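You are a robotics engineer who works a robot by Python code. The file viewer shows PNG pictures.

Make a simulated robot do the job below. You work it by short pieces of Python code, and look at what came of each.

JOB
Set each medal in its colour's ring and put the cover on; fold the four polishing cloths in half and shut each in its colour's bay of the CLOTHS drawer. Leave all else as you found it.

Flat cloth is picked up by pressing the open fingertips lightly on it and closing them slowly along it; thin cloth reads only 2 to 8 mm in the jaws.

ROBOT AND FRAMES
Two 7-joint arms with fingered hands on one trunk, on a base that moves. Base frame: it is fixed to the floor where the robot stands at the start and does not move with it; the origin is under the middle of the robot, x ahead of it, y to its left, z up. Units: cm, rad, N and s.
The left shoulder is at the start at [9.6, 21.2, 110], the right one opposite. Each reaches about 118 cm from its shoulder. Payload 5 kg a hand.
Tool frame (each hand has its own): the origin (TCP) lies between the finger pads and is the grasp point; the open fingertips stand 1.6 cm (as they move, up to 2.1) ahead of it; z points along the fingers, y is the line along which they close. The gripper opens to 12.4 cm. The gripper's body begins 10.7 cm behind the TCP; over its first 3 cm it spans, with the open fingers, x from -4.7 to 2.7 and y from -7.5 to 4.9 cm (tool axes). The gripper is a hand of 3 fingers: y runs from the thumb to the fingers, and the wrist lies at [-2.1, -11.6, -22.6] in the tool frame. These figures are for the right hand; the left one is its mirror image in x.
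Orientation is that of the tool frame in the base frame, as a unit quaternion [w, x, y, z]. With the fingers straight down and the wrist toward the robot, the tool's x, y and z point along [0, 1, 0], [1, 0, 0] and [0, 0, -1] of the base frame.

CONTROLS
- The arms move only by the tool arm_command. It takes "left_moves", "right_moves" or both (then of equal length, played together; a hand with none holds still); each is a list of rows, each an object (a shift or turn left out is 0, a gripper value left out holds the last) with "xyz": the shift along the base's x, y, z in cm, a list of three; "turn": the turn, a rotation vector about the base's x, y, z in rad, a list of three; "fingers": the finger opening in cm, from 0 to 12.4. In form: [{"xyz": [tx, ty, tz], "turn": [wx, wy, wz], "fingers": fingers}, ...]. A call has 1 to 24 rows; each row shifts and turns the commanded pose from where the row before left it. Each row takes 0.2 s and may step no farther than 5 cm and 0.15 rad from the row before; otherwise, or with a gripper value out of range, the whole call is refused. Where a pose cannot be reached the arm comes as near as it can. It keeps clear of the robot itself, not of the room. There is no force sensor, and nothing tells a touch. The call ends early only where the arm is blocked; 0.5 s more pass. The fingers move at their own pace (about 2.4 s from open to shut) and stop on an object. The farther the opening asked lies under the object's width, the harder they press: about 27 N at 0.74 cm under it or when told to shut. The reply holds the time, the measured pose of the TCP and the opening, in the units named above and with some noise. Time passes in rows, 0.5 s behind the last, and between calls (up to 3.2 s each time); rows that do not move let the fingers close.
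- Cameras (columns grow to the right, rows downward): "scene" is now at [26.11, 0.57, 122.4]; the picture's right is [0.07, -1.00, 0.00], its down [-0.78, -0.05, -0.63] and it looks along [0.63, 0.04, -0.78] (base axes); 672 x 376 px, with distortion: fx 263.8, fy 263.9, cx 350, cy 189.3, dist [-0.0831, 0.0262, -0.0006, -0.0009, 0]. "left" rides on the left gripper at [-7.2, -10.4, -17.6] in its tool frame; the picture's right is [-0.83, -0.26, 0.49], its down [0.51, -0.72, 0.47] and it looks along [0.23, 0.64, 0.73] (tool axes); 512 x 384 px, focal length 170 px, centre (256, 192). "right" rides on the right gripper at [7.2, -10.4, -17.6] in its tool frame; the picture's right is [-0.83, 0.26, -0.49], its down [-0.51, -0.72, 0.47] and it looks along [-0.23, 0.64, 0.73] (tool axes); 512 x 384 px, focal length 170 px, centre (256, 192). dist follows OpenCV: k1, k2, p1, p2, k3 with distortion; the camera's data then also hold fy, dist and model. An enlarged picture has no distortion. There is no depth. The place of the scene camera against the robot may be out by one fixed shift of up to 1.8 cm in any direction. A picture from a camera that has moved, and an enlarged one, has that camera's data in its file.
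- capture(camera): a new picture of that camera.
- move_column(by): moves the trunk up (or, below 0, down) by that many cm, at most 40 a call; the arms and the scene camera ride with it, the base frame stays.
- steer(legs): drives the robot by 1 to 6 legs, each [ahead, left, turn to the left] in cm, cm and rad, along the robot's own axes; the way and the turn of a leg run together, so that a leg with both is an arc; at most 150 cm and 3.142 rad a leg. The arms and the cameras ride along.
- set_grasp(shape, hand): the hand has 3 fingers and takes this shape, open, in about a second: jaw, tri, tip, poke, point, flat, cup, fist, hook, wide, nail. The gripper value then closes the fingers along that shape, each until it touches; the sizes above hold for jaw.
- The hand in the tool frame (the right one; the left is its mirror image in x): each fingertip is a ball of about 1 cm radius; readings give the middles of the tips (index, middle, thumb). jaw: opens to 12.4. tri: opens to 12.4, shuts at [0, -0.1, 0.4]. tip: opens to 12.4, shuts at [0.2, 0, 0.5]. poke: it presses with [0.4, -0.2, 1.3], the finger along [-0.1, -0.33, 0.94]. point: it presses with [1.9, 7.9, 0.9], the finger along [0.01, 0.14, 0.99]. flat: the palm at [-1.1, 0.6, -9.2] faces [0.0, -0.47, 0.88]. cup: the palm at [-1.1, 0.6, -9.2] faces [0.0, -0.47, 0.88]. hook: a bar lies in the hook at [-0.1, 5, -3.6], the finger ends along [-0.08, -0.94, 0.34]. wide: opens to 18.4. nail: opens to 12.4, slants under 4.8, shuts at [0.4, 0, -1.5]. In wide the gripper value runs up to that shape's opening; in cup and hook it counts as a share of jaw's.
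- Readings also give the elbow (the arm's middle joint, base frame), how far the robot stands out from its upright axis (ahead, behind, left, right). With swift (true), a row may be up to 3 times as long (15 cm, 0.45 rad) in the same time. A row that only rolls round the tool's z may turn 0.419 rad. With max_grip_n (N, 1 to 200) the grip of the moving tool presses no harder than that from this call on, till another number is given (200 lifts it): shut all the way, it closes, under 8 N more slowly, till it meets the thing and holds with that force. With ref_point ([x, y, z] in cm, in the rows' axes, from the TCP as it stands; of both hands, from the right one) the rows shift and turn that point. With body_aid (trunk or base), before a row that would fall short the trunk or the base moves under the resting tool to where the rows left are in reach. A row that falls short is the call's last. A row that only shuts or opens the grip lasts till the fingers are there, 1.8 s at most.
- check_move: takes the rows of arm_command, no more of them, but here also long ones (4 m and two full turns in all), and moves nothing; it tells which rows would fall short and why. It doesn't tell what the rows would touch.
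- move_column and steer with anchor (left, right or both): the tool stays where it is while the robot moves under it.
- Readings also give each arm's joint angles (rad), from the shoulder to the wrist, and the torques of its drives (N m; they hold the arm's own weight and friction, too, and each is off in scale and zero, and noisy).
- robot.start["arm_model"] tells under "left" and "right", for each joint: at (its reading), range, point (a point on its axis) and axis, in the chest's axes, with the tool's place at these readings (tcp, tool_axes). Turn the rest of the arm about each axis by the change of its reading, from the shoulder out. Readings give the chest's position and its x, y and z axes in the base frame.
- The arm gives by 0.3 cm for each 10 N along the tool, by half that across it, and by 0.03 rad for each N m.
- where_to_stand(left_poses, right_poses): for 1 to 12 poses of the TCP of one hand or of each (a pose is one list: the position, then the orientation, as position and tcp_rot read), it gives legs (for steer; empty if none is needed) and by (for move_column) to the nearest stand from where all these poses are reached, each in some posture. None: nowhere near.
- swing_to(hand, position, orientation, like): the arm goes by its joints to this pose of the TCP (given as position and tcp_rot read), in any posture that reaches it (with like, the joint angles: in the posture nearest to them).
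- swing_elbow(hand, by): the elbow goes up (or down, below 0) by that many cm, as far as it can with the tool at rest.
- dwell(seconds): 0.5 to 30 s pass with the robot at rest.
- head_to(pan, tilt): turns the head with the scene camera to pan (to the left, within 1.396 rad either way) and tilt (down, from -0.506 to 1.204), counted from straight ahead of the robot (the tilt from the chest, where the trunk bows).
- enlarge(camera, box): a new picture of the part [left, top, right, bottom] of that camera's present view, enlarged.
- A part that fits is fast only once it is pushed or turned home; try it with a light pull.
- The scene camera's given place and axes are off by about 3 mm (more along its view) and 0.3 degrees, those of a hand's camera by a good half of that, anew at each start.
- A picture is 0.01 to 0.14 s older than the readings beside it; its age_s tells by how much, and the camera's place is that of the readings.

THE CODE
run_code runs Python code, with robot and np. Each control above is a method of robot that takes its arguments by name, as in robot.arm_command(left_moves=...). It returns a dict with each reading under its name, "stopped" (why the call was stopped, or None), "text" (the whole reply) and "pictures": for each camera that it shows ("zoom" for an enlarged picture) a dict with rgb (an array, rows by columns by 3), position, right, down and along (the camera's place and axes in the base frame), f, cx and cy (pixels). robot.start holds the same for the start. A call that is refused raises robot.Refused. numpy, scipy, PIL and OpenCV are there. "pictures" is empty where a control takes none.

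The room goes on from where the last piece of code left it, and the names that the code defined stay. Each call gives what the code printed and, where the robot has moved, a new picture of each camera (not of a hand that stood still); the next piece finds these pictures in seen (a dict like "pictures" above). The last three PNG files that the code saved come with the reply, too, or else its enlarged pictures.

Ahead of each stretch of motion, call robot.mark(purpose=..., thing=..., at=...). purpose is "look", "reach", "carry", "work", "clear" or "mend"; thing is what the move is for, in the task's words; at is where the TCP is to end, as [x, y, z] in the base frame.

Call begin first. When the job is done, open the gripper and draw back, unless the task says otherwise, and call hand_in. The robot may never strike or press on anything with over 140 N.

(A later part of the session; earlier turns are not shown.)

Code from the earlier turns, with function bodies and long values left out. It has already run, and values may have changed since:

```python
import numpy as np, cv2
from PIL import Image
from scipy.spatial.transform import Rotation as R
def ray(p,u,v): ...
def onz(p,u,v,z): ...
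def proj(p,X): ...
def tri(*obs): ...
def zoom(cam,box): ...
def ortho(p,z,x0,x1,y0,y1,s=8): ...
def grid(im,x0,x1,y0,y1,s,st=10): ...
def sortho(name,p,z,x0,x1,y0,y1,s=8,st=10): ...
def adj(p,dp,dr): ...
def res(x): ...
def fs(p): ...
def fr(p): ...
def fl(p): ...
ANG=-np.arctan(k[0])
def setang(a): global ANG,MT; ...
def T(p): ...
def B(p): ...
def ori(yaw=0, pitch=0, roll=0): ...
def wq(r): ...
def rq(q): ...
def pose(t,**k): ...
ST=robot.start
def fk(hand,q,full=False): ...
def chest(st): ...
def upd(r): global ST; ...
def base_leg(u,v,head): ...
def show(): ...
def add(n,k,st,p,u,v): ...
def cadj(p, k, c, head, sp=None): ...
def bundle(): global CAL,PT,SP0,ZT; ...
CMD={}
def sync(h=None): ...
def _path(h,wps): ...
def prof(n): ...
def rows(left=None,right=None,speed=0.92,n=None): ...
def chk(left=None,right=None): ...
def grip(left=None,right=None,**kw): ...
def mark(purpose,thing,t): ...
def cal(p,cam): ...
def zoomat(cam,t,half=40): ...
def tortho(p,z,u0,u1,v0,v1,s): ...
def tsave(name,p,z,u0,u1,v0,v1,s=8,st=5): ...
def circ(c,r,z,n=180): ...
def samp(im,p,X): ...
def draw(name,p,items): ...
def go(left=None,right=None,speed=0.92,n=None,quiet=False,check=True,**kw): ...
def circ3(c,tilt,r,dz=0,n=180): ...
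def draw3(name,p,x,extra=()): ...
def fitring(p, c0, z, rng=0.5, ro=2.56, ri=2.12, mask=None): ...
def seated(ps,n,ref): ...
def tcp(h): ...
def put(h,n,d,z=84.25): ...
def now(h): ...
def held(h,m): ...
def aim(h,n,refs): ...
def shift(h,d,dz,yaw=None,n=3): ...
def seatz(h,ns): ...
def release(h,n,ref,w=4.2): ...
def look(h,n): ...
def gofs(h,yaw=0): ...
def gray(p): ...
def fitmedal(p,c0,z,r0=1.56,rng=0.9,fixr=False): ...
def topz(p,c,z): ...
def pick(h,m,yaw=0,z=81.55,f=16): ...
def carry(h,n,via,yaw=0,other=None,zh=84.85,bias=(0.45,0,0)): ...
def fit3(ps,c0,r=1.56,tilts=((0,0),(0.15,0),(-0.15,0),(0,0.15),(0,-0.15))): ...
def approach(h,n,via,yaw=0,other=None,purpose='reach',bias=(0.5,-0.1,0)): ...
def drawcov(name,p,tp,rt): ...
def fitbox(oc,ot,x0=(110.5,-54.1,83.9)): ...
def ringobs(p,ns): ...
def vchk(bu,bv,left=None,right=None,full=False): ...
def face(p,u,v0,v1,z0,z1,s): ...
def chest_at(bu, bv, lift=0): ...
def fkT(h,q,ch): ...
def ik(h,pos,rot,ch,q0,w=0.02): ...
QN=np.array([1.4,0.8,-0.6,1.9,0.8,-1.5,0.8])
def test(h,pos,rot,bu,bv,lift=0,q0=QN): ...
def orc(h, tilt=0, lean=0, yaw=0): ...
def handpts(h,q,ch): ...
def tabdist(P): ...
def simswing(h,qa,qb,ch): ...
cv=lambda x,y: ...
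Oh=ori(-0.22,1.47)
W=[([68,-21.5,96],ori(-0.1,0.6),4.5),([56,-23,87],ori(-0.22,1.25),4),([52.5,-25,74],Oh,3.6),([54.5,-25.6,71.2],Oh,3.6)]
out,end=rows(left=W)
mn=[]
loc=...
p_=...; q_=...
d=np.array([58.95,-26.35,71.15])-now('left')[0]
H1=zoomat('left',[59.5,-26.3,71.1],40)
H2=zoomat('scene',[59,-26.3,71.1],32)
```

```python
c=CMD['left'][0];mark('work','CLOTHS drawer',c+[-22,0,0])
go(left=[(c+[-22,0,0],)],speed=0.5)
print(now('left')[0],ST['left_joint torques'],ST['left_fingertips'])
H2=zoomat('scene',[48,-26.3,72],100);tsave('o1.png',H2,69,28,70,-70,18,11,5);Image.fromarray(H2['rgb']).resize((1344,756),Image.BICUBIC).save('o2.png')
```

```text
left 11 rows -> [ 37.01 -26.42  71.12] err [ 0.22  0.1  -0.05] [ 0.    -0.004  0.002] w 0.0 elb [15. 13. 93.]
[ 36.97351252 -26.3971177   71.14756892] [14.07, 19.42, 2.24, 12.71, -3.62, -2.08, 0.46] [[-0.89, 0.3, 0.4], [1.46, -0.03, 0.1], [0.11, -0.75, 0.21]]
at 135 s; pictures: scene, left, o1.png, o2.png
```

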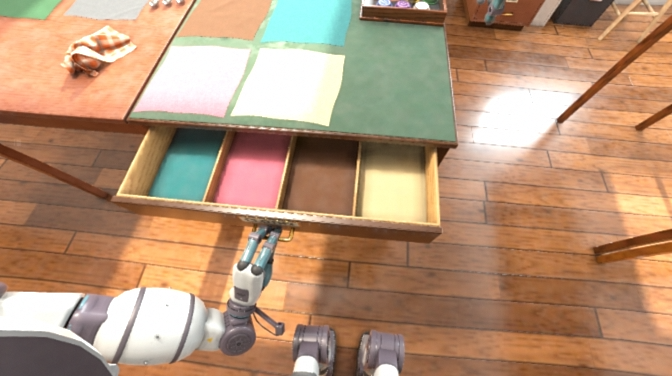

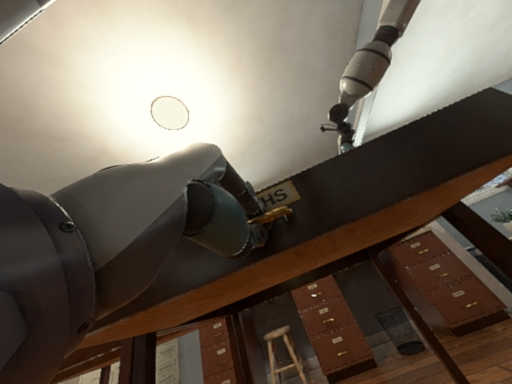

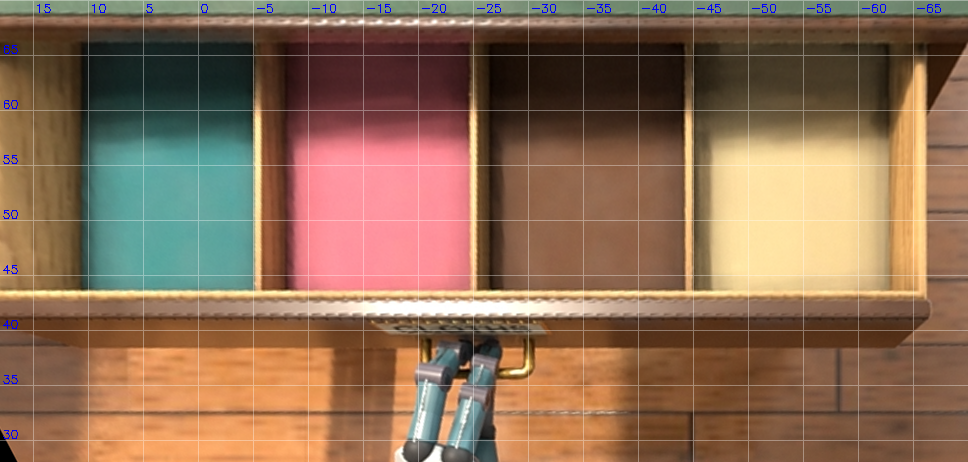

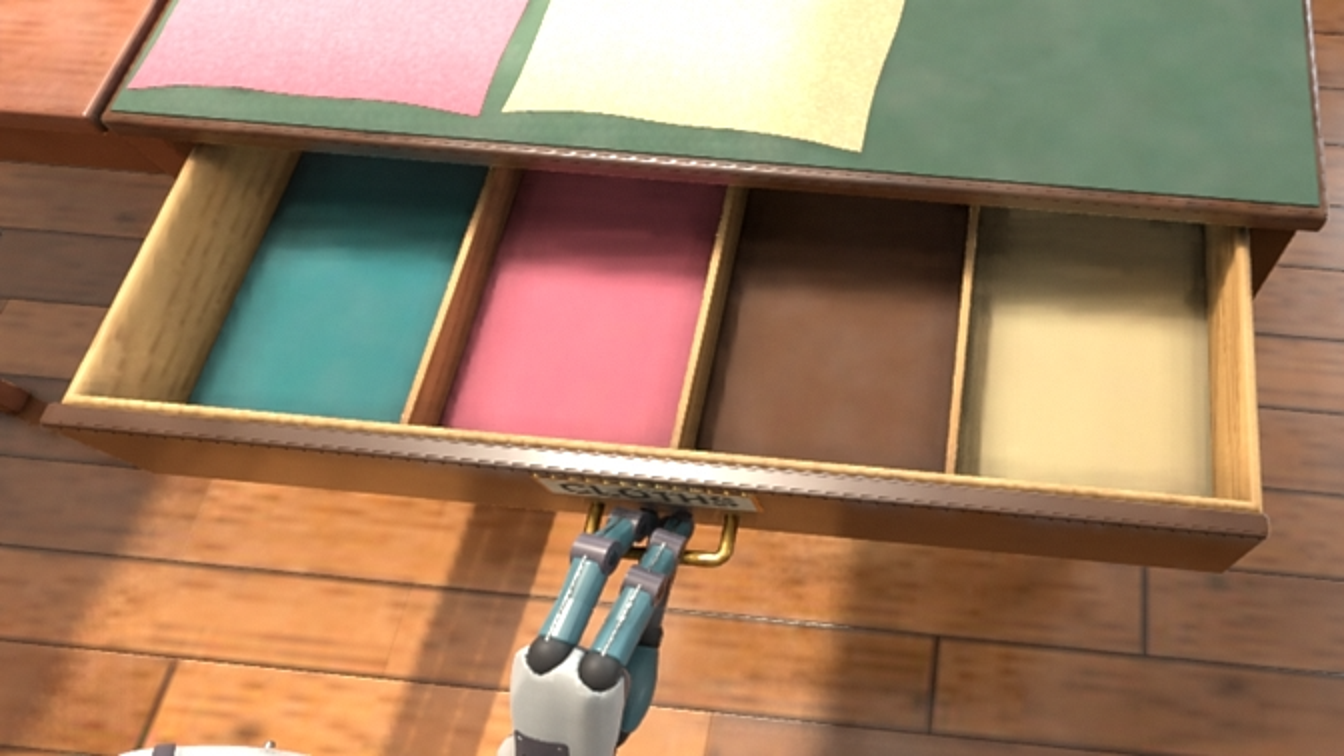

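```python
mark('work','CLOTHS drawer',[28,-26.4,71.1])
go(left=[(CMD['left'][0]+[-4.5,0,0],)],n=4)
print(now('left')[0],ST['left_joint torques'],ST['left_fingertips'])
H2=zoomat('scene',[46,-26.3,72],105);tsave('o1.png',H2,69,24,70,-70,18,11,5);Image.fromarray(H2['rgb']).resize((1344,756),Image.BICUBIC).save('o2.png')
```

```text
left 4 rows -> [ 32.38 -26.39  71.24] err [0.09 0.12 0.07] [-0.002 -0.003  0.001] w 0.0 elb [13. 13. 92.]
[ 32.47445948 -26.38577469  71.0215561 ] [11.53, 23.46, 1.52, 11.93, -3.0, -3.23, 0.14] [[-0.89, 0.3, 0.4], [1.46, -0.03, 0.1], [0.11, -0.75, 0.21]]
at 136 s; pictures: scene, left, o1.png, o2.png
```

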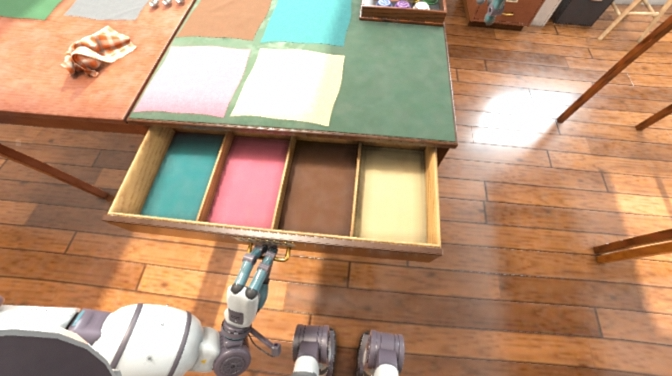

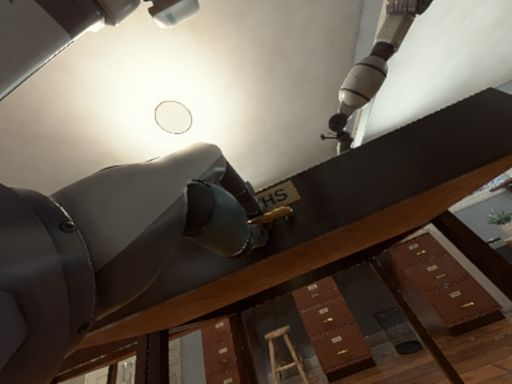

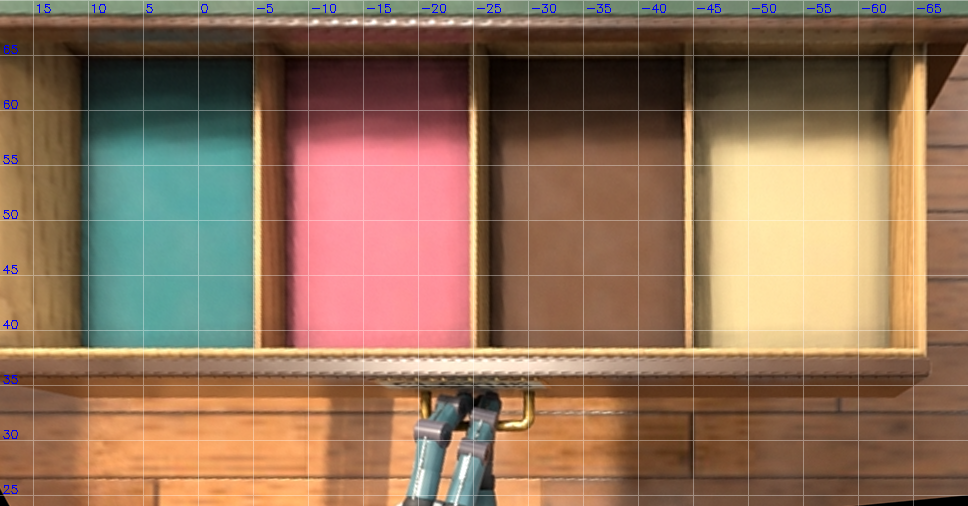

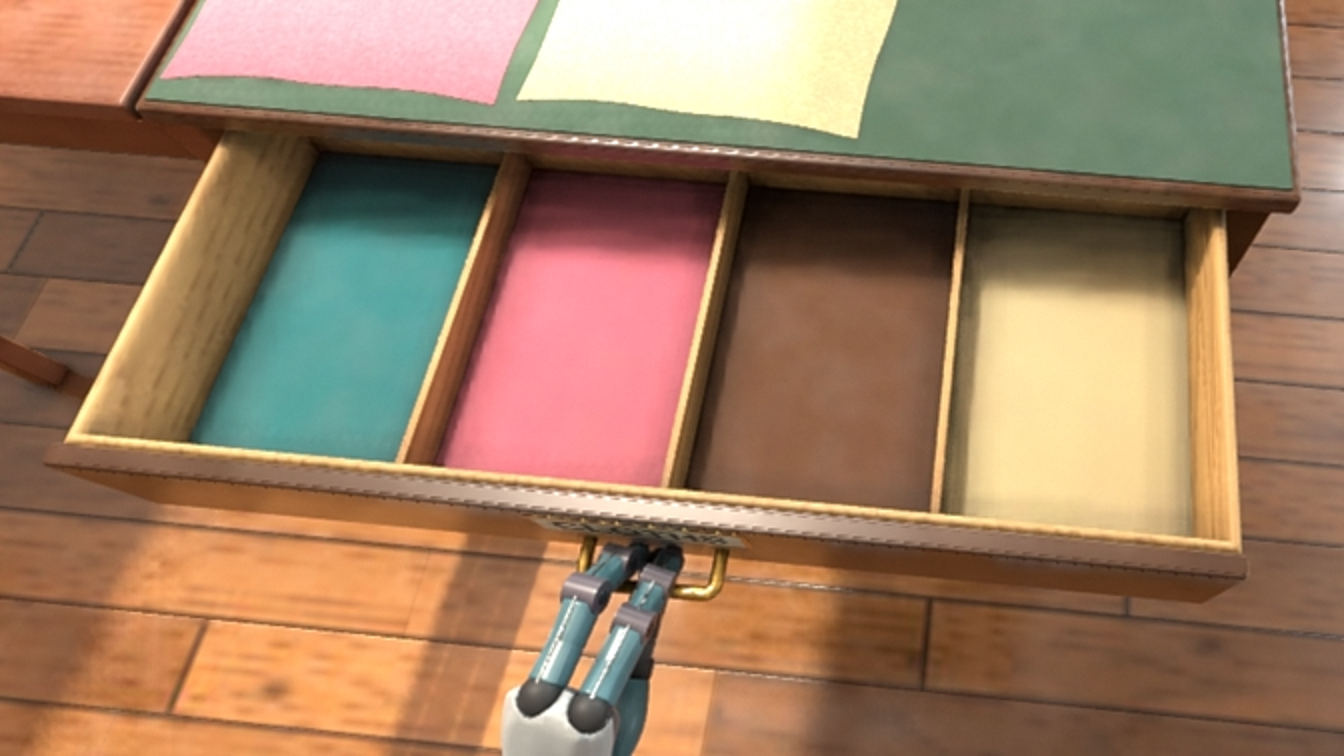

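```python
for k in range(3):
    go(left=[(CMD['left'][0]+[-1.7,0,0],)],n=2)
    e=now('left')[0]-CMD['left'][0];print(e.round(2),ST['left_joint torques'],ST['left_fingertips'])
    if e[0]>0.5 or ST['left_grip_width']>0.25:break
H2=zoomat('scene',[44,-26.3,72],110);tsave('o1.png',H2,69,20,70,-70,18,11,5)
```

```text
left 2 rows -> [ 30.61 -26.43  71.09] err [ 0.01  0.09 -0.08] [-0.002 -0.003  0.004] w 0.0 elb [11. 13. 92.]
[-0.01  0.04 -0.01] [8.88, 22.54, 0.29, 11.69, -2.84, -1.49, 0.18] [[-0.89, 0.3, 0.4], [1.46, -0.03, 0.1], [0.11, -0.75, 0.21]]
left 2 rows -> [ 29.01 -26.38  71.23] err [0.11 0.13 0.06] [-0.002 -0.003  0.001] w 0.0 elb [11. 13. 92.]
[ 0.07 -0.01  0.03] [7.5, 22.48, -0.58, 10.82, -2.8, -2.39, 0.22] [[-0.89, 0.3, 0.4], [1.46, -0.03, 0.1], [0.06, -0.78, 0.25]]
left 2 rows -> [ 27.53 -26.46  71.05] err [ 0.34  0.05 -0.12] [-0.002 -0.006  0.003] w 0.0 elb [10. 13. 92.]
[0.34 0.01 0.  ] [1.54, 22.04, -4.83, 10.19, -3.18, -0.85, 0.4] [[-0.94, 0.34, 0.44], [1.46, -0.03, 0.1], [0.13, -0.65, 0.25]]
at 138 s; pictures: scene, left, o1.png
```

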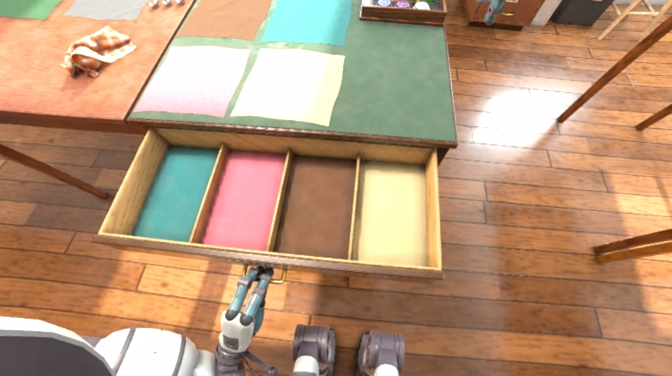

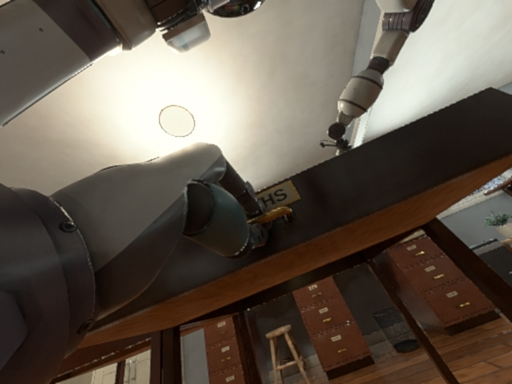

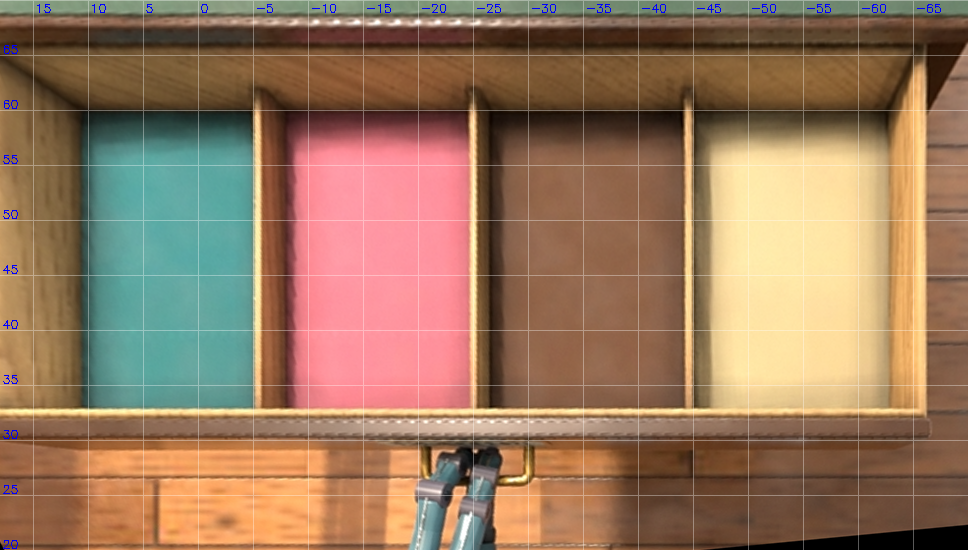

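```python
K1=zoomat('scene',[75,-12,80],70);tsave('o1.png',K1,80.1,56,94,-44,20,16,2)
K2=zoomat('right',[75,-25,80],110);tsave('o2.png',K2,80.1,56,94,-44,20,16,2)
x,y,_=ST['robot x, y, heading'];bb=T([x,y,0]);ch=chest_at(bb[0],bb[1]);qc=np.array(ST['right_joint angles'])
for en in([66,-27,92],[70,-45,98]):
    qb,e2,_=ik('right',np.array(en,float),orc('right'),ch,QN);print(en,e2,qb.round(2));simswing('right',qc,qb,ch)
print(vchk(bb[0],bb[1],left=[([23,-25.4,71.1],),([24,-20,80],),([34,-12,86],),([56,-12,88],ori(-0.4,1.25)),([72,-18,92],ori(-0.9,0.55)),([83,-25,88],orc('left')),([83,-25,81.6],),([83,-25,96],),([54.5,-60,90],),([54.5,-60,80],),([54.5,-49,72],)]))
```

```text
[66, -27, 92] 0.002461447631736699 [ 1.53  0.23 -1.02  1.7   1.27 -1.38 -0.34]
   ([84.0, -70.0, 98.0], 16.0, 36.0, 0.0)
   ([82.0, -55.0, 99.0], 18.0, 35.0, 5.0)
   ([79.0, -42.0, 105.0], 23.0, 35.0, 13.0)
   ([80.0, -34.0, 113.0], 29.0, 36.0, 22.0)
   ([83.0, -31.0, 120.0], 32.0, 37.0, 30.0)
   ([87.0, -31.0, 122.0], 31.0, 36.0, 34.0)
   ([91.0, -32.0, 118.0], 28.0, 34.0, 32.0)
   ([92.0, -33.0, 110.0], 25.0, 30.0, 27.0)
   ([87.0, -31.0, 101.0], 20.0, 27.0, 19.0)
   ([78.0, -29.0, 94.0], 12.0, 24.0, 10.0)
   ([66.0, -27.0, 92.0], 10.0, 21.0, 0.0)
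[70, -45, 98] 0.0026552253086576097 [ 1.52  0.48 -0.82  1.77  1.46 -1.52 -0.51]
   ([84.0, -70.0, 98.0], 16.0, 36.0, 0.0)
   ([82.0, -55.0, 101.0], 19.0, 36.0, 6.0)
   ([80.0, -44.0, 109.0], 27.0, 38.0, 14.0)
   ([81.0, -38.0, 119.0], 34.0, 39.0, 25.0)
   ([85.0, -38.0, 126.0], 38.0, 41.0, 33.0)
   ([91.0, -42.0, 129.0], 37.0, 38.0, 36.0)
   ([95.0, -46.0, 124.0], 34.0, 36.0, 34.0)
   ([96.0, -48.0, 115.0], 31.0, 33.0, 27.0)
   ([91.0, -48.0, 106.0], 24.0, 30.0, 18.0)
   ([81.0, -46.0, 100.0], 18.0, 27.0, 10.0)
   ([70.0, -45.0, 98.0], 16.0, 24.0, 0.0)
left hand would fall short: row 5, 6, 7, 8, 9 (row 5: joint 7 at its end (1 is at the shoulder); short by 9.3 cm and 0.436 rad; another posture of the arm reaches the last pose
at 138 s; pictures: scene, o1.png, o2.png
```

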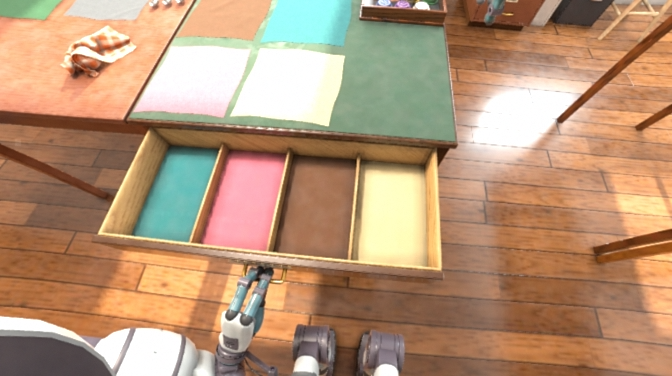

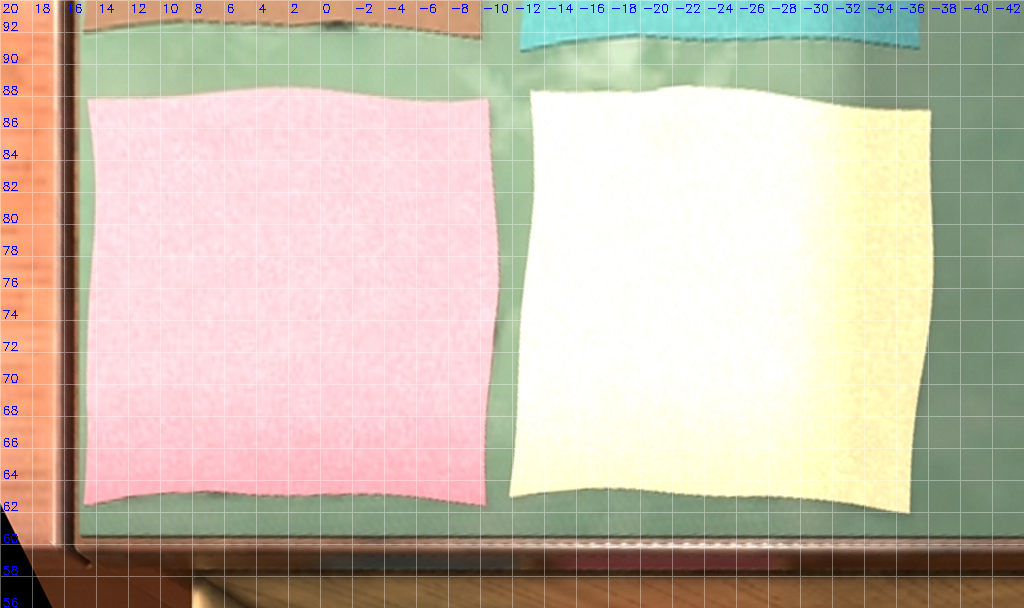

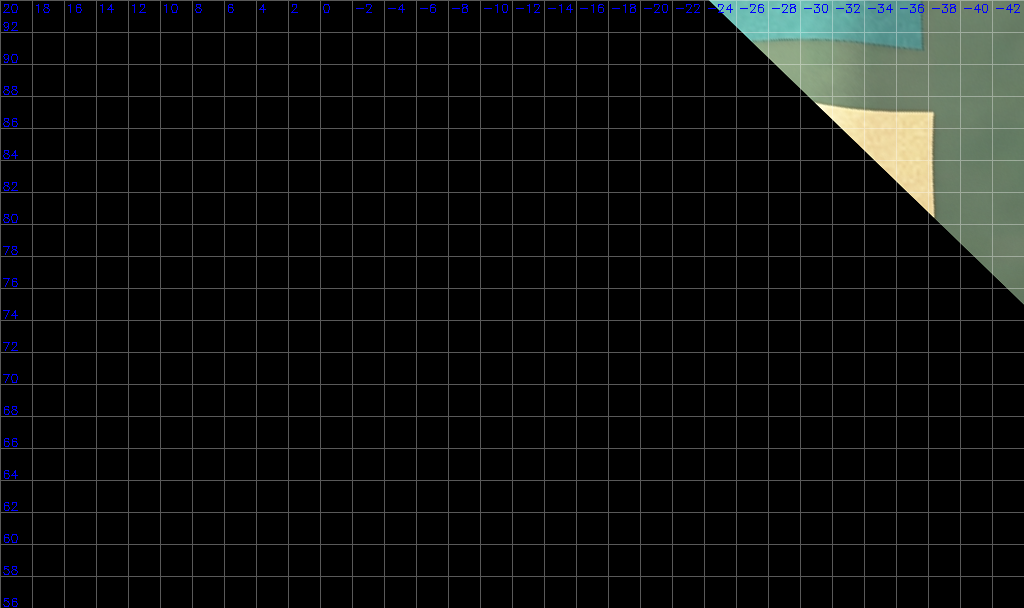

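```python
tail=[([84,-25.7,88],orc('left')),([84,-25.7,81.6],),([84,-25.7,96],),([54.5,-60,92],),([54.5,-60,80],),([54.5,-49,72],)]
for nm,mid in {
 'a':[([24,-20,80],),([36,-18,86],),([56,-21,88],ori(-0.2,1.25)),([70,-21,94],ori(-0.1,0.6)),([78,-23,94],ori(-0.6,0.1))],
 'b':[([24,-20,80],),([36,-18,86],ori(-0.1,1.4)),([56,-18,88],ori(0.1,1.1)),([70,-21,94],ori(0,0.45)),([78,-23,94],ori(-0.7,0.1))],
 'c':[([25,-20,80],),([38,-15,86],ori(-0.1,1.3)),([58,-15,88],ori(0,0.8)),([72,-19,91],ori(-0.4,0.25))],
 'd':[([25,-18,80],),([40,-8,86],ori(0.0,1.1)),([58,-10,88],ori(0,0.55)),([72,-17,91],ori(-0.6,0.15))],
 }.items():
    print(nm,vchk(bb[0],bb[1],left=[([23,-25.4,71.1],)]+mid+tail))
```

```text
a every row is in reach
b every row is in reach
c every row is in reach
d every row is in reach
at 138 s; pictures: scene
```

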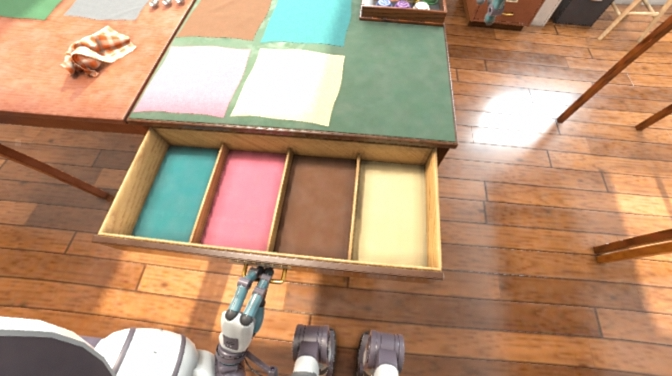

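```python
mark('clear','CLOTHS drawer handle',[23,-25.4,71.1])
c=CMD['left'][0]
go(left=[(c+[0.4,0,0],None,3.0)],n=1);grip(left=3.0)
if ST['left_grip_width']>2.4:
    go(left=[([23,-25.4,71.1],None,3.4),([25,-20,80],None,4.0),([38,-15,86],ori(-0.1,1.3)),([58,-15,88],ori(0,0.8)),([72,-17,91],ori(-0.4,0.25)),([83,-20,90],orc('left'))][:1])
    print(vchk(bb[0],bb[1],left=[([25,-20,80],),([38,-15,86],ori(-0.1,1.3)),([58,-15,88],ori(0,0.8)),([72,-19,91],ori(-0.4,0.25))]+tail))
    en=np.array([66,-44,95.]);qb,e2,_=ik('right',en,orc('right'),ch,QN);print(qb.round(2))
    mark('reach','yellow cloth',[66.7,-24.7,81.7])
    try:
        upd(robot.swing_to(hand='right',position=[float(a) for a in B(en)],orientation=wq(orc('right')),like=[float(a) for a in qb]));sync('right');print(ST['text'][-300:])
    except robot.Refused as e: print('refused',e)
    show()
```

```text
left 1 rows -> [ 27.54 -26.48  71.25] err [-0.06  0.04  0.08] [ 0.001 -0.002  0.   ] w 0.0 elb [ 9. 13. 92.]
left w 2.68 [[-0.85, 2.3, 0.52], [1.53, 1.95, 0.17], [0.02, -2.59, 0.27]] [ 27.49 -26.49  71.18]
left 2 rows -> [ 23.02 -25.41  71.3 ] err [ 0.02 -0.01  0.2 ] [ 0.003 -0.     0.   ] w 3.47 elb [ 6. 13. 93.]
every row is in reach
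[ 1.47  0.52 -0.86  1.87  1.43 -1.46 -0.45]
1, -65.71, 98.32]
trunk travel left (down, up): [-40.9, 15.5]
robot x, y, heading: [18.27, -42.76, 0.376]
stands out: [72.2, 26.8, 67.9, 51.5]
chest position: [24.01, -40.35, 122.32]
chest axes: [[0.8124, 0.3212, -0.4867], [-0.3677, 0.93, 0.0], [0.4526, 0.1789, 0.8736]]
head pan, tilt: [0.099, 1.15]
left T [ 23.07 -25.28  71.29] rot [-0.159 -1.463 -0.178] w 3.47 elb [ 6. 13. 93.] q [0.41, 1.004, -1.632, 1.873, -2.234, -1.864, 2.203]
right T [ 66.05 -44.    95.  ] rot [-1.000e-03 -3.000e-03  1.568e+00] w 4.76 elb [ 45. -89.  98.] q [1.468, 0.513, -0.855, 1.874, 1.429, -1.47, -0.456]
base [  1.16 -46.49] -0.003 chest [  7.4 -46.4 122.3] t 147.3
at 147 s; pictures: scene, right, left
```

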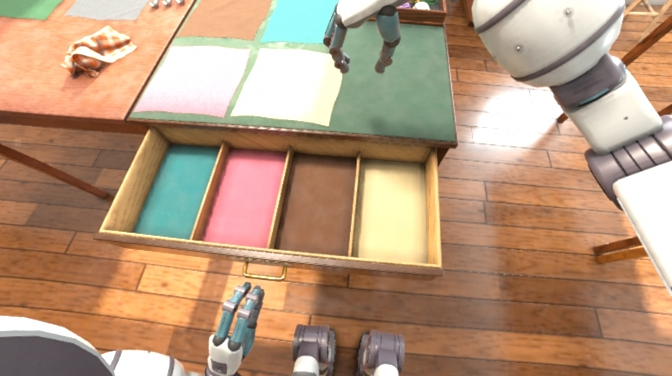

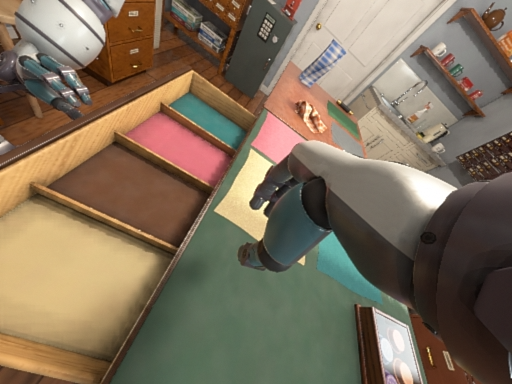

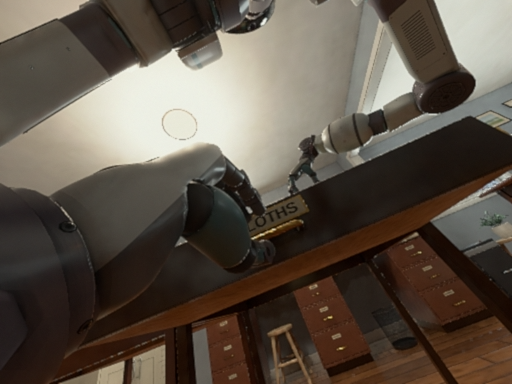

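```python
G1=zoomat('right',[44,-22,71],110);G2=zoomat('scene',[44,-26.3,72],110)
Image.fromarray(G1['rgb']).resize((1024,768),Image.BICUBIC).save('o1.png');Image.fromarray(G2['rgb']).resize((1344,756),Image.BICUBIC).save('o2.png')
G3=cal(seen['right'],'right');tsave('o3.png',G3,69.3,24,66,-70,18,11,5)
```

```text
at 147 s; pictures: o1.png, o2.png, o3.png
```

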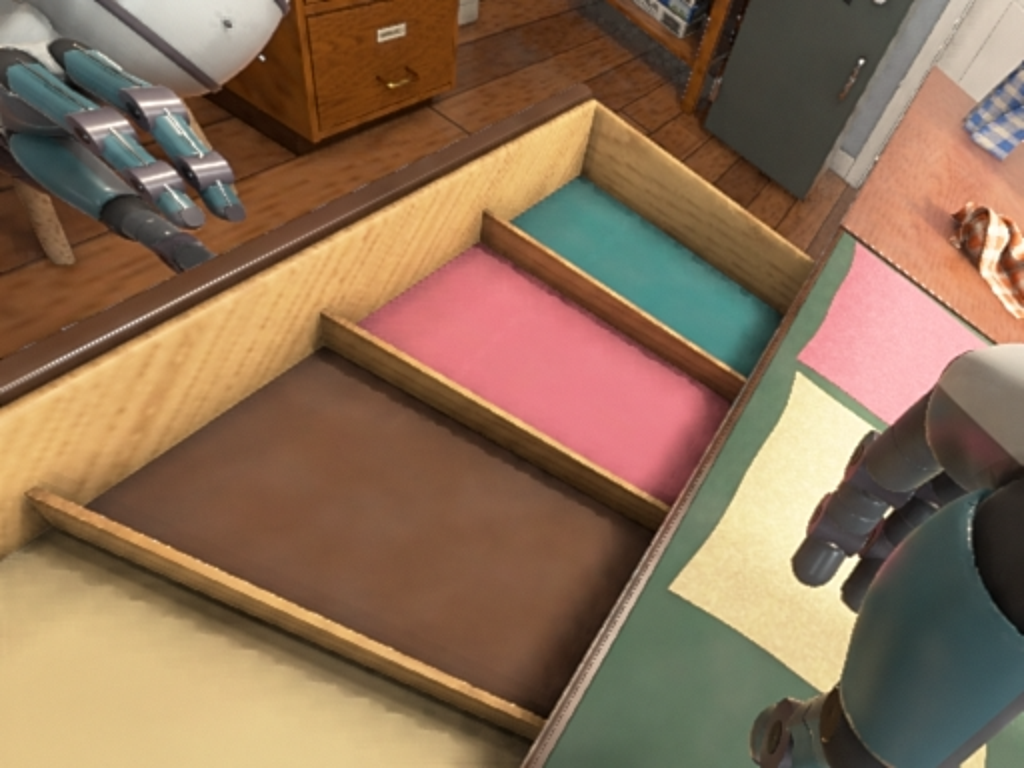

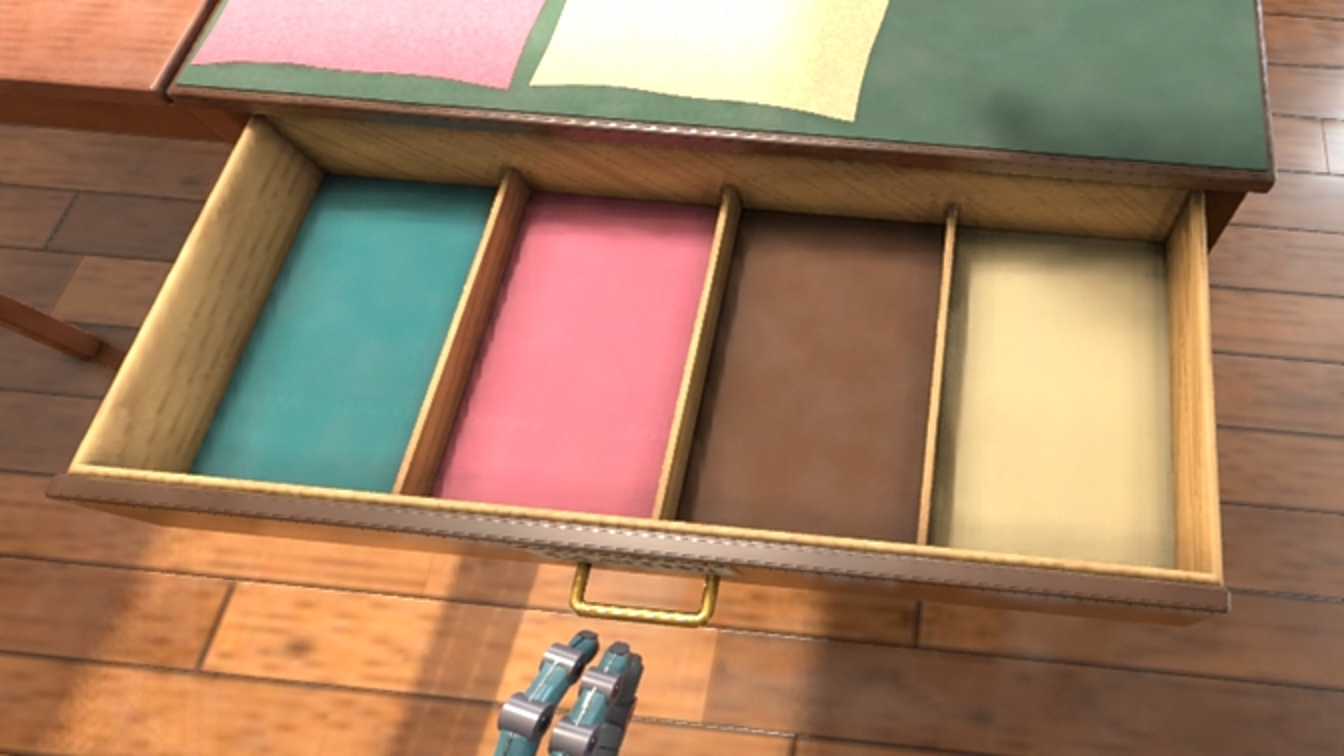

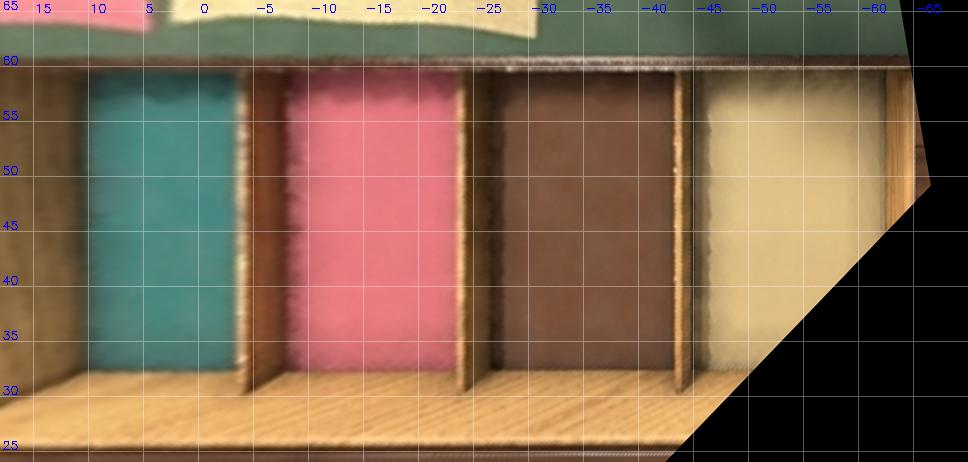

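```python
YC=-0.055;OL=orc('left',yaw=YC);OR=orc('right',yaw=YC)
PN=np.array([66.8,-24.7,0]);PF=np.array([84.0,-25.7,0])
mark('reach','yellow cloth',PF+[0,0,81.7])
go(left=[([25,-20,80],None,4.0),([38,-15,86],ori(-0.1,1.3)),([58,-13,88],ori(0,0.8)),([74,-15,91],ori(-0.4,0.25)),(PF+[0,3,89],ori(-1.3,0.03)),(PF+[0,0,85.5],OL),(PF+[0,0,83.2],OL)])
go(right=[(PN+[0,-4,88],OR,4.0),(PN+[0,0,85.2],),(PN+[0,0,83.2],)])
show();print(now('left')[0],now('right')[0],ST['left_fingertips'],ST['right_fingertips'])
print(vchk(bb[0],bb[1],left=[(PF+[0,0,81.6],),(PF+[0,0,96],),([54.7,-60,94],orc('left')),([54.7,-60,81],),([54.7,-49,72],)],right=[(PN+[0,0,81.6],),(PN+[0,0,96],),([37.5,-60,94],orc('right')),([37.5,-60,81],),([37.5,-49,72],)]))
```

```text
left 27 rows -> [ 84.1  -25.52  83.41] err [0.1  0.18 0.21] [-0.002 -0.002  0.001] w 3.94 elb [ 46.   3. 108.]
right 7 rows -> [ 66.82 -24.73  83.5 ] err [ 0.02 -0.03  0.3 ] [-0.002  0.    -0.001] w 4.19 elb [ 48. -74.  94.]
left T [ 84.01 -25.46  83.35] rot [ 0.003 -0.004 -1.624] w 3.94 elb [ 46.   3. 108.] q [1.695, 0.693, -1.229, 1.204, 1.874, -1.304, -1.25]
right T [ 66.82 -24.73  83.5 ] rot [-1.000e-03  2.000e-03  1.515e+00] w 4.19 elb [ 48. -74.  94.] q [1.419, 0.19, -1.044, 1.618, 1.14, -1.3, -0.377]
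base [  1.16 -46.49] -0.003 chest [  7.4 -46.3 122.4] t 155.8
[ 83.97061864 -25.55757358  83.38516204] [ 66.69982024 -24.81931141  83.32874828] [[-0.83, 2.9, 0.56], [1.52, 3.04, 0.54], [0.01, -3.03, 0.39]] [[0.88, 3.04, 0.52], [-1.65, 2.96, 0.53], [0.05, -3.05, 0.3]]
right hand would fall short: row 3, 4 (row 3: joint 4 at its end (1 is at the shoulder); short by 7.0 cm and 0.0 rad; another posture of the arm reaches the last pose
at 156 s; pictures: scene, right, left
```

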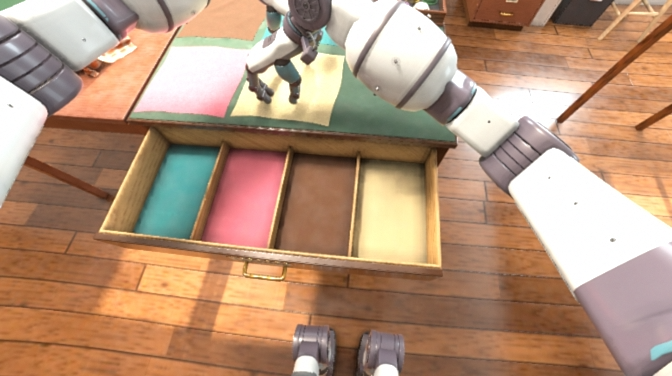

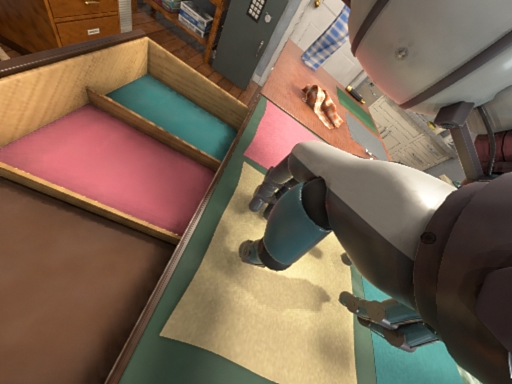

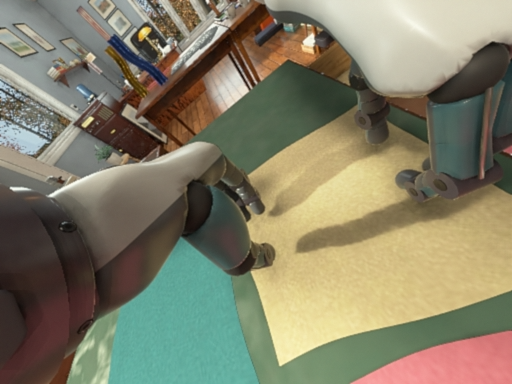

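```python
def simpath(h,wps,bu,bv,lift=0,q0=None):
    q=np.array(ST[h+'_joint angles']) if q0 is None else q0;ch=chest_at(bu,bv,lift)
    for p,r in wps:
        q,e,pts=ik(h,np.array(p,float),r,ch,q);print('  ',h,np.round(p,1),'err %.1f'%e,q.round(2),'elb',pts[3].round(0))
for bv in(-28,-24):
    print(bv,vchk(1,bv,left=[(PF+[0,0,83.2],),(PF+[0,0,81.6],),(PF+[0,0,94],),([54.7,-58,93.5],orc('left')),([54.7,-60,81],),([54.7,-49,72],orc('left',lean=-0.35))],right=[(PN+[0,0,83.2],),(PN+[0,0,81.6],),(PN+[0,0,94],),([37.5,-58,93.5],orc('right')),([37.5,-60,81],),([37.5,-49,72],orc('right',lean=-0.35))]))
```

```text
-28 every row is in reach
-24 every row is in reach
at 156 s; pictures: scene
```

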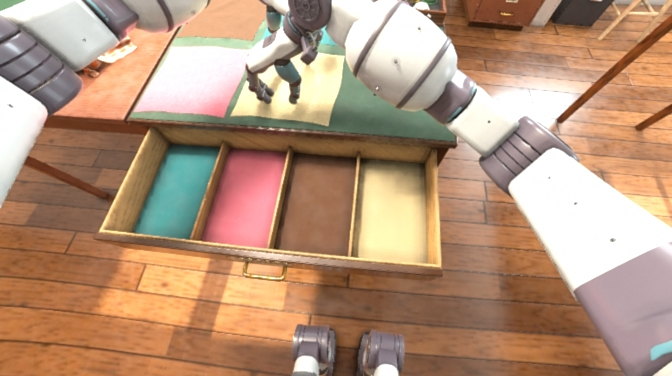

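```python
upd(robot.steer(legs=[base_leg(1,-26,ANG)],anchor='both'));sync();show()
x,y,_=ST['robot x, y, heading'];bb=T([x,y,0])
def press(pl,pr,ol,orr,z=81.6,n=4):
    dl=np.r_[pl[:2],z]-now('left')[0];dr=np.r_[pr[:2],z]-now('right')[0]
    print('torques',ST['left_joint torques'],ST['right_joint torques'])
    go(left=[(CMD['left'][0]+dl*[1,1,0.4],ol),(CMD['left'][0]+dl,ol)],right=[(CMD['right'][0]+dr*[1,1,0.4],orr),(CMD['right'][0]+dr,orr)],n=n)
    print('torques',ST['left_joint torques'],ST['right_joint torques']);print(now('left')[0].round(2),now('right')[0].round(2),ST['left_fingertips'],ST['right_fingertips'])
def pics(name='o'):
    a=zoomat('left',now('left')[0]+[0,0,-1],45);b=zoomat('right',now('right')[0]+[0,0,-1],45)
    Image.fromarray(np.hstack([a['rgb'],b['rgb']])).save('o1.png')
    c=zoomat('scene',(now('left')[0]+now('right')[0])/2+[0,0,-3],60);Image.fromarray(c['rgb']).save('o2.png')
if not ST['stopped']:
    press(PF,PN,OL,OR);pics()
```

```text
left T [ 84.16 -25.49  83.31] rot [ 0.006 -0.004 -1.618] w 3.94 elb [ 51.  12. 107.] q [1.73, 0.438, -1.29, 1.204, 1.765, -1.185, -1.009]
right T [ 66.8  -24.65  83.32] rot [2.000e-03 1.000e-03 1.519e+00] w 4.19 elb [ 41. -69.  94.] q [1.333, 0.552, -0.911, 1.817, 1.33, -1.325, -0.546]
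base [  1.5  -26.23] 0.001 chest [  7.3 -25.8 122.3] t 160.7
torques [53.64, 4.9, 15.27, 3.03, 1.23, 0.29, 0.0] [39.47, 2.55, 15.56, 7.12, 0.83, 0.9, 0.02]
left 4 rows -> [ 84.18 -25.49  81.64] err [0.09 0.2  0.07] [-0.003  0.005 -0.003] w 3.95 elb [ 51.  12. 106.]
right 4 rows -> [ 66.74 -24.43  81.8 ] err [-0.03  0.17  0.16] [0.    0.002 0.003] w 4.19 elb [ 41. -69.  94.]
torques [52.04, 4.79, 14.13, 2.65, 0.96, 0.08, -0.04] [39.72, 1.91, 15.52, 7.36, 0.7, 0.96, 0.05]
[ 84.02 -25.4   81.76] [ 66.76 -24.43  81.77] [[-0.83, 2.9, 0.56], [1.52, 3.04, 0.54], [-0.02, -3.12, 0.2]] [[0.88, 3.04, 0.52], [-1.65, 2.96, 0.53], [0.05, -3.05, 0.3]]
at 162 s; pictures: scene, right, left, o1.png, o2.png
```

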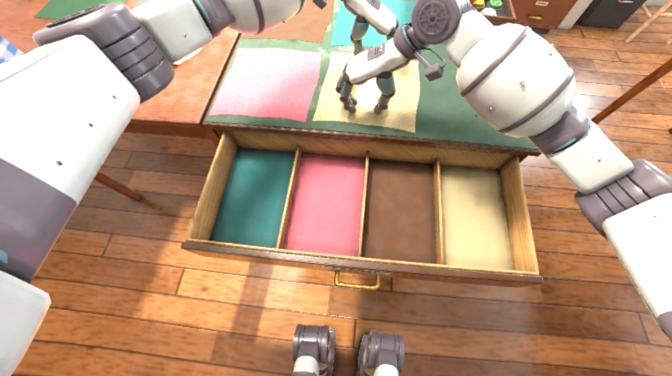

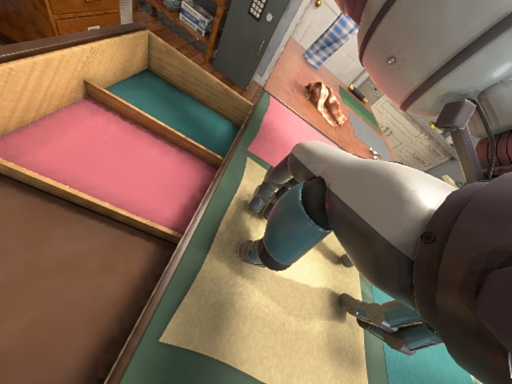

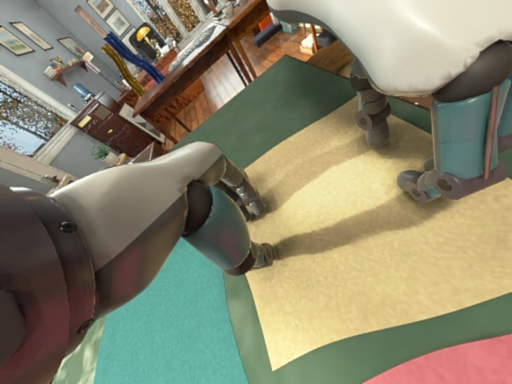

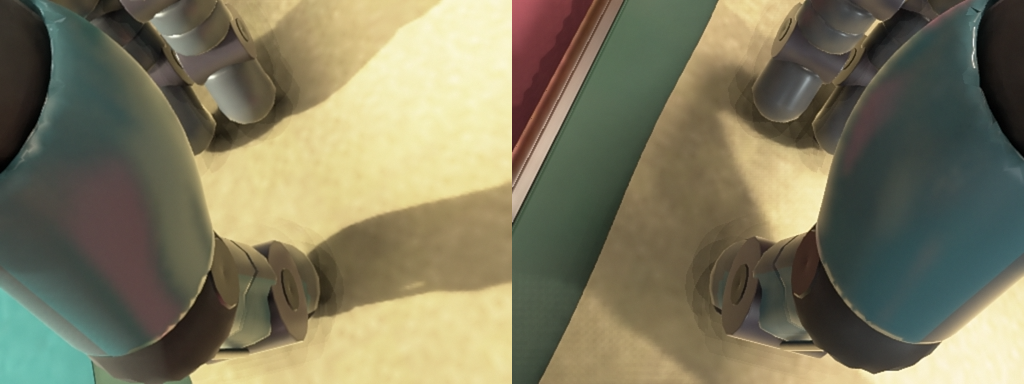

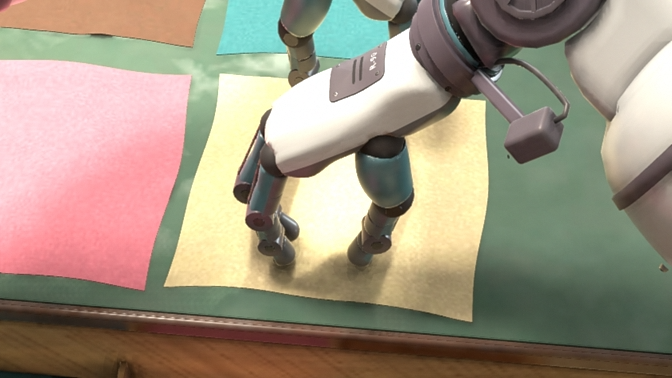

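```python
mark('work','yellow cloth',PF+[0,0,81.6])
go(left=[(CMD['left'][0]+[0,-0.2,-0.12],)],right=[(CMD['right'][0]+[0,-0.25,-0.28],)],n=1)
print('torques',ST['left_joint torques'],ST['right_joint torques'],ST['left_fingertips'],ST['right_fingertips'])
def pinch(w0=4.0,n=8,f=27):
    rs=[{'fingers':float(w)} for w in np.linspace(w0,0,n+1)[1:]]
    upd(robot.arm_command(left_moves=rs,right_moves=rs,max_grip_n=f));CMD['left'][2]=CMD['right'][2]=0
    print('w',ST['left_grip_width'],ST['right_grip_width'],ST['left_fingertips'],ST['right_fingertips'],now('left')[0].round(2),now('right')[0].round(2));print('torques',ST['left_joint torques'],ST['right_joint torques'])
pinch();pics()
```

```text
left 1 rows -> [ 84.06 -25.58  81.51] err [-0.03  0.31  0.06] [-0.001  0.004 -0.001] w 3.95 elb [ 51.  12. 106.]
right 1 rows -> [ 66.85 -24.66  81.66] err [0.09 0.19 0.3 ] [ 0.002 -0.     0.003] w 4.19 elb [ 41. -69.  94.]
torques [52.0, 2.56, 13.72, 3.29, 0.97, 0.28, 0.03] [36.56, 4.04, 13.8, 6.6, 0.52, 0.21, 0.04] [[-0.83, 2.9, 0.56], [1.52, 3.04, 0.54], [-0.02, -3.12, 0.2]] [[0.93, 3.12, 0.54], [-1.65, 2.96, 0.53], [0.01, -2.96, 0.25]]
w 0.72 0.83 [[-0.81, 1.24, 0.38], [1.53, 0.63, 0.12], [0.01, 0.1, -0.16]] [[1.0, 1.14, 0.33], [-1.56, 1.07, 0.34], [0.18, -0.61, 0.12]] [ 83.96 -25.73  81.48] [ 66.73 -24.79  81.49]
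torques [52.25, 3.6, 14.86, 2.58, 1.1, 0.19, -0.12] [38.08, 2.27, 14.12, 6.48, 0.75, 0.32, 0.06]
at 165 s; pictures: scene, right, left, o1.png, o2.png
```

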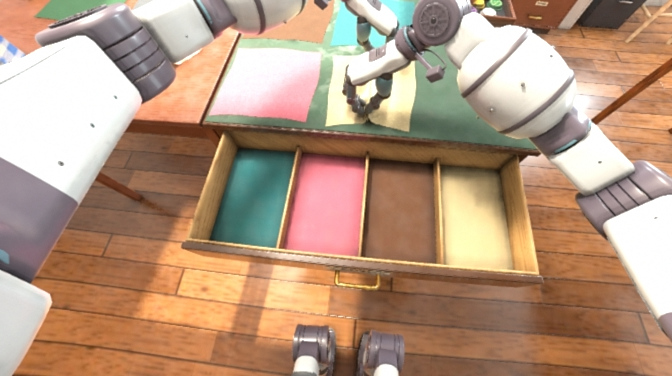

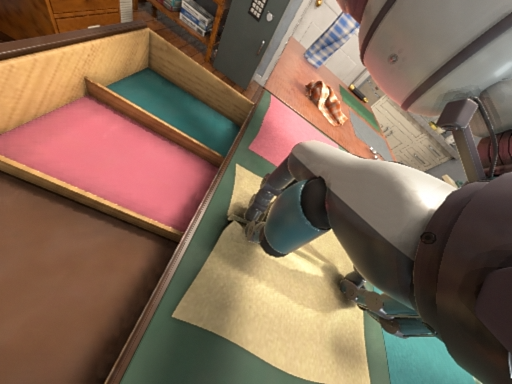

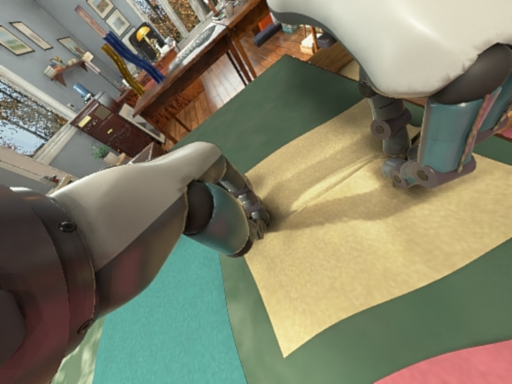

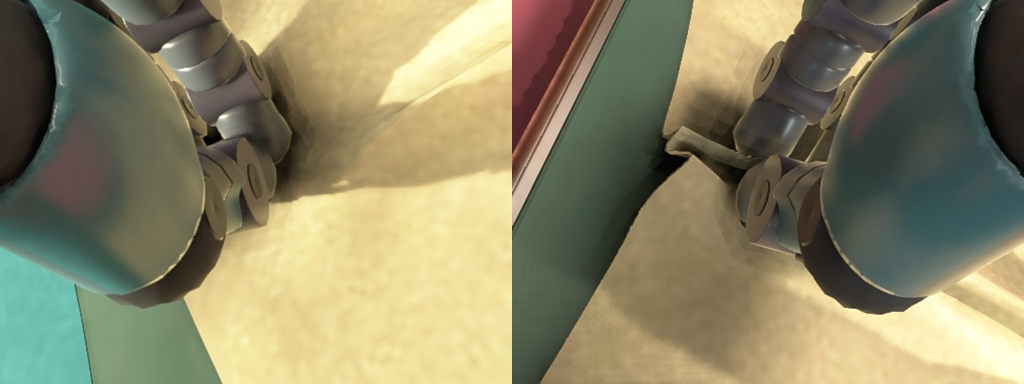

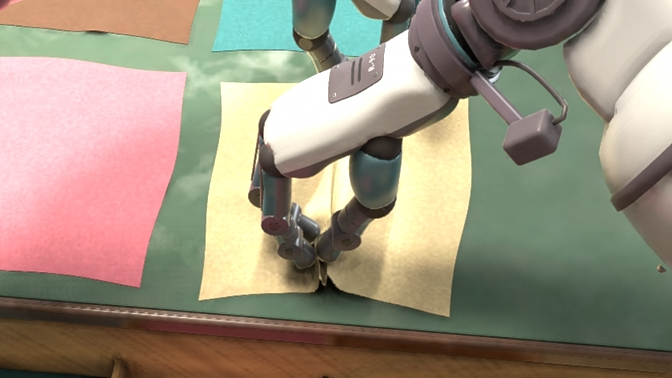

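```python
mark('work','yellow cloth',PF+[0,0,94])
go(left=[(CMD['left'][0]+[0,0,4.5],)],right=[(CMD['right'][0]+[0,0,4.5],)],n=5)
print(ST['left_fingertips'],ST['right_fingertips']);pics()
```

```text
left 5 rows -> [ 84.06 -25.8   85.92] err [-0.03  0.09 -0.03] [-0.003  0.005 -0.003] w 0.01 elb [ 52.  13. 108.]
right 5 rows -> [ 66.6  -24.8   85.65] err [-0.16  0.05 -0.21] [0.    0.002 0.003] w 0.07 elb [ 42. -70.  95.]
[[-0.89, 0.63, 0.41], [1.63, 0.38, 0.33], [0.09, -0.25, 0.2]] [[0.91, 1.19, 0.46], [-1.51, 0.51, 0.29], [0.12, -0.53, 0.18]]
at 168 s; pictures: scene, right, left, o1.png, o2.png
```

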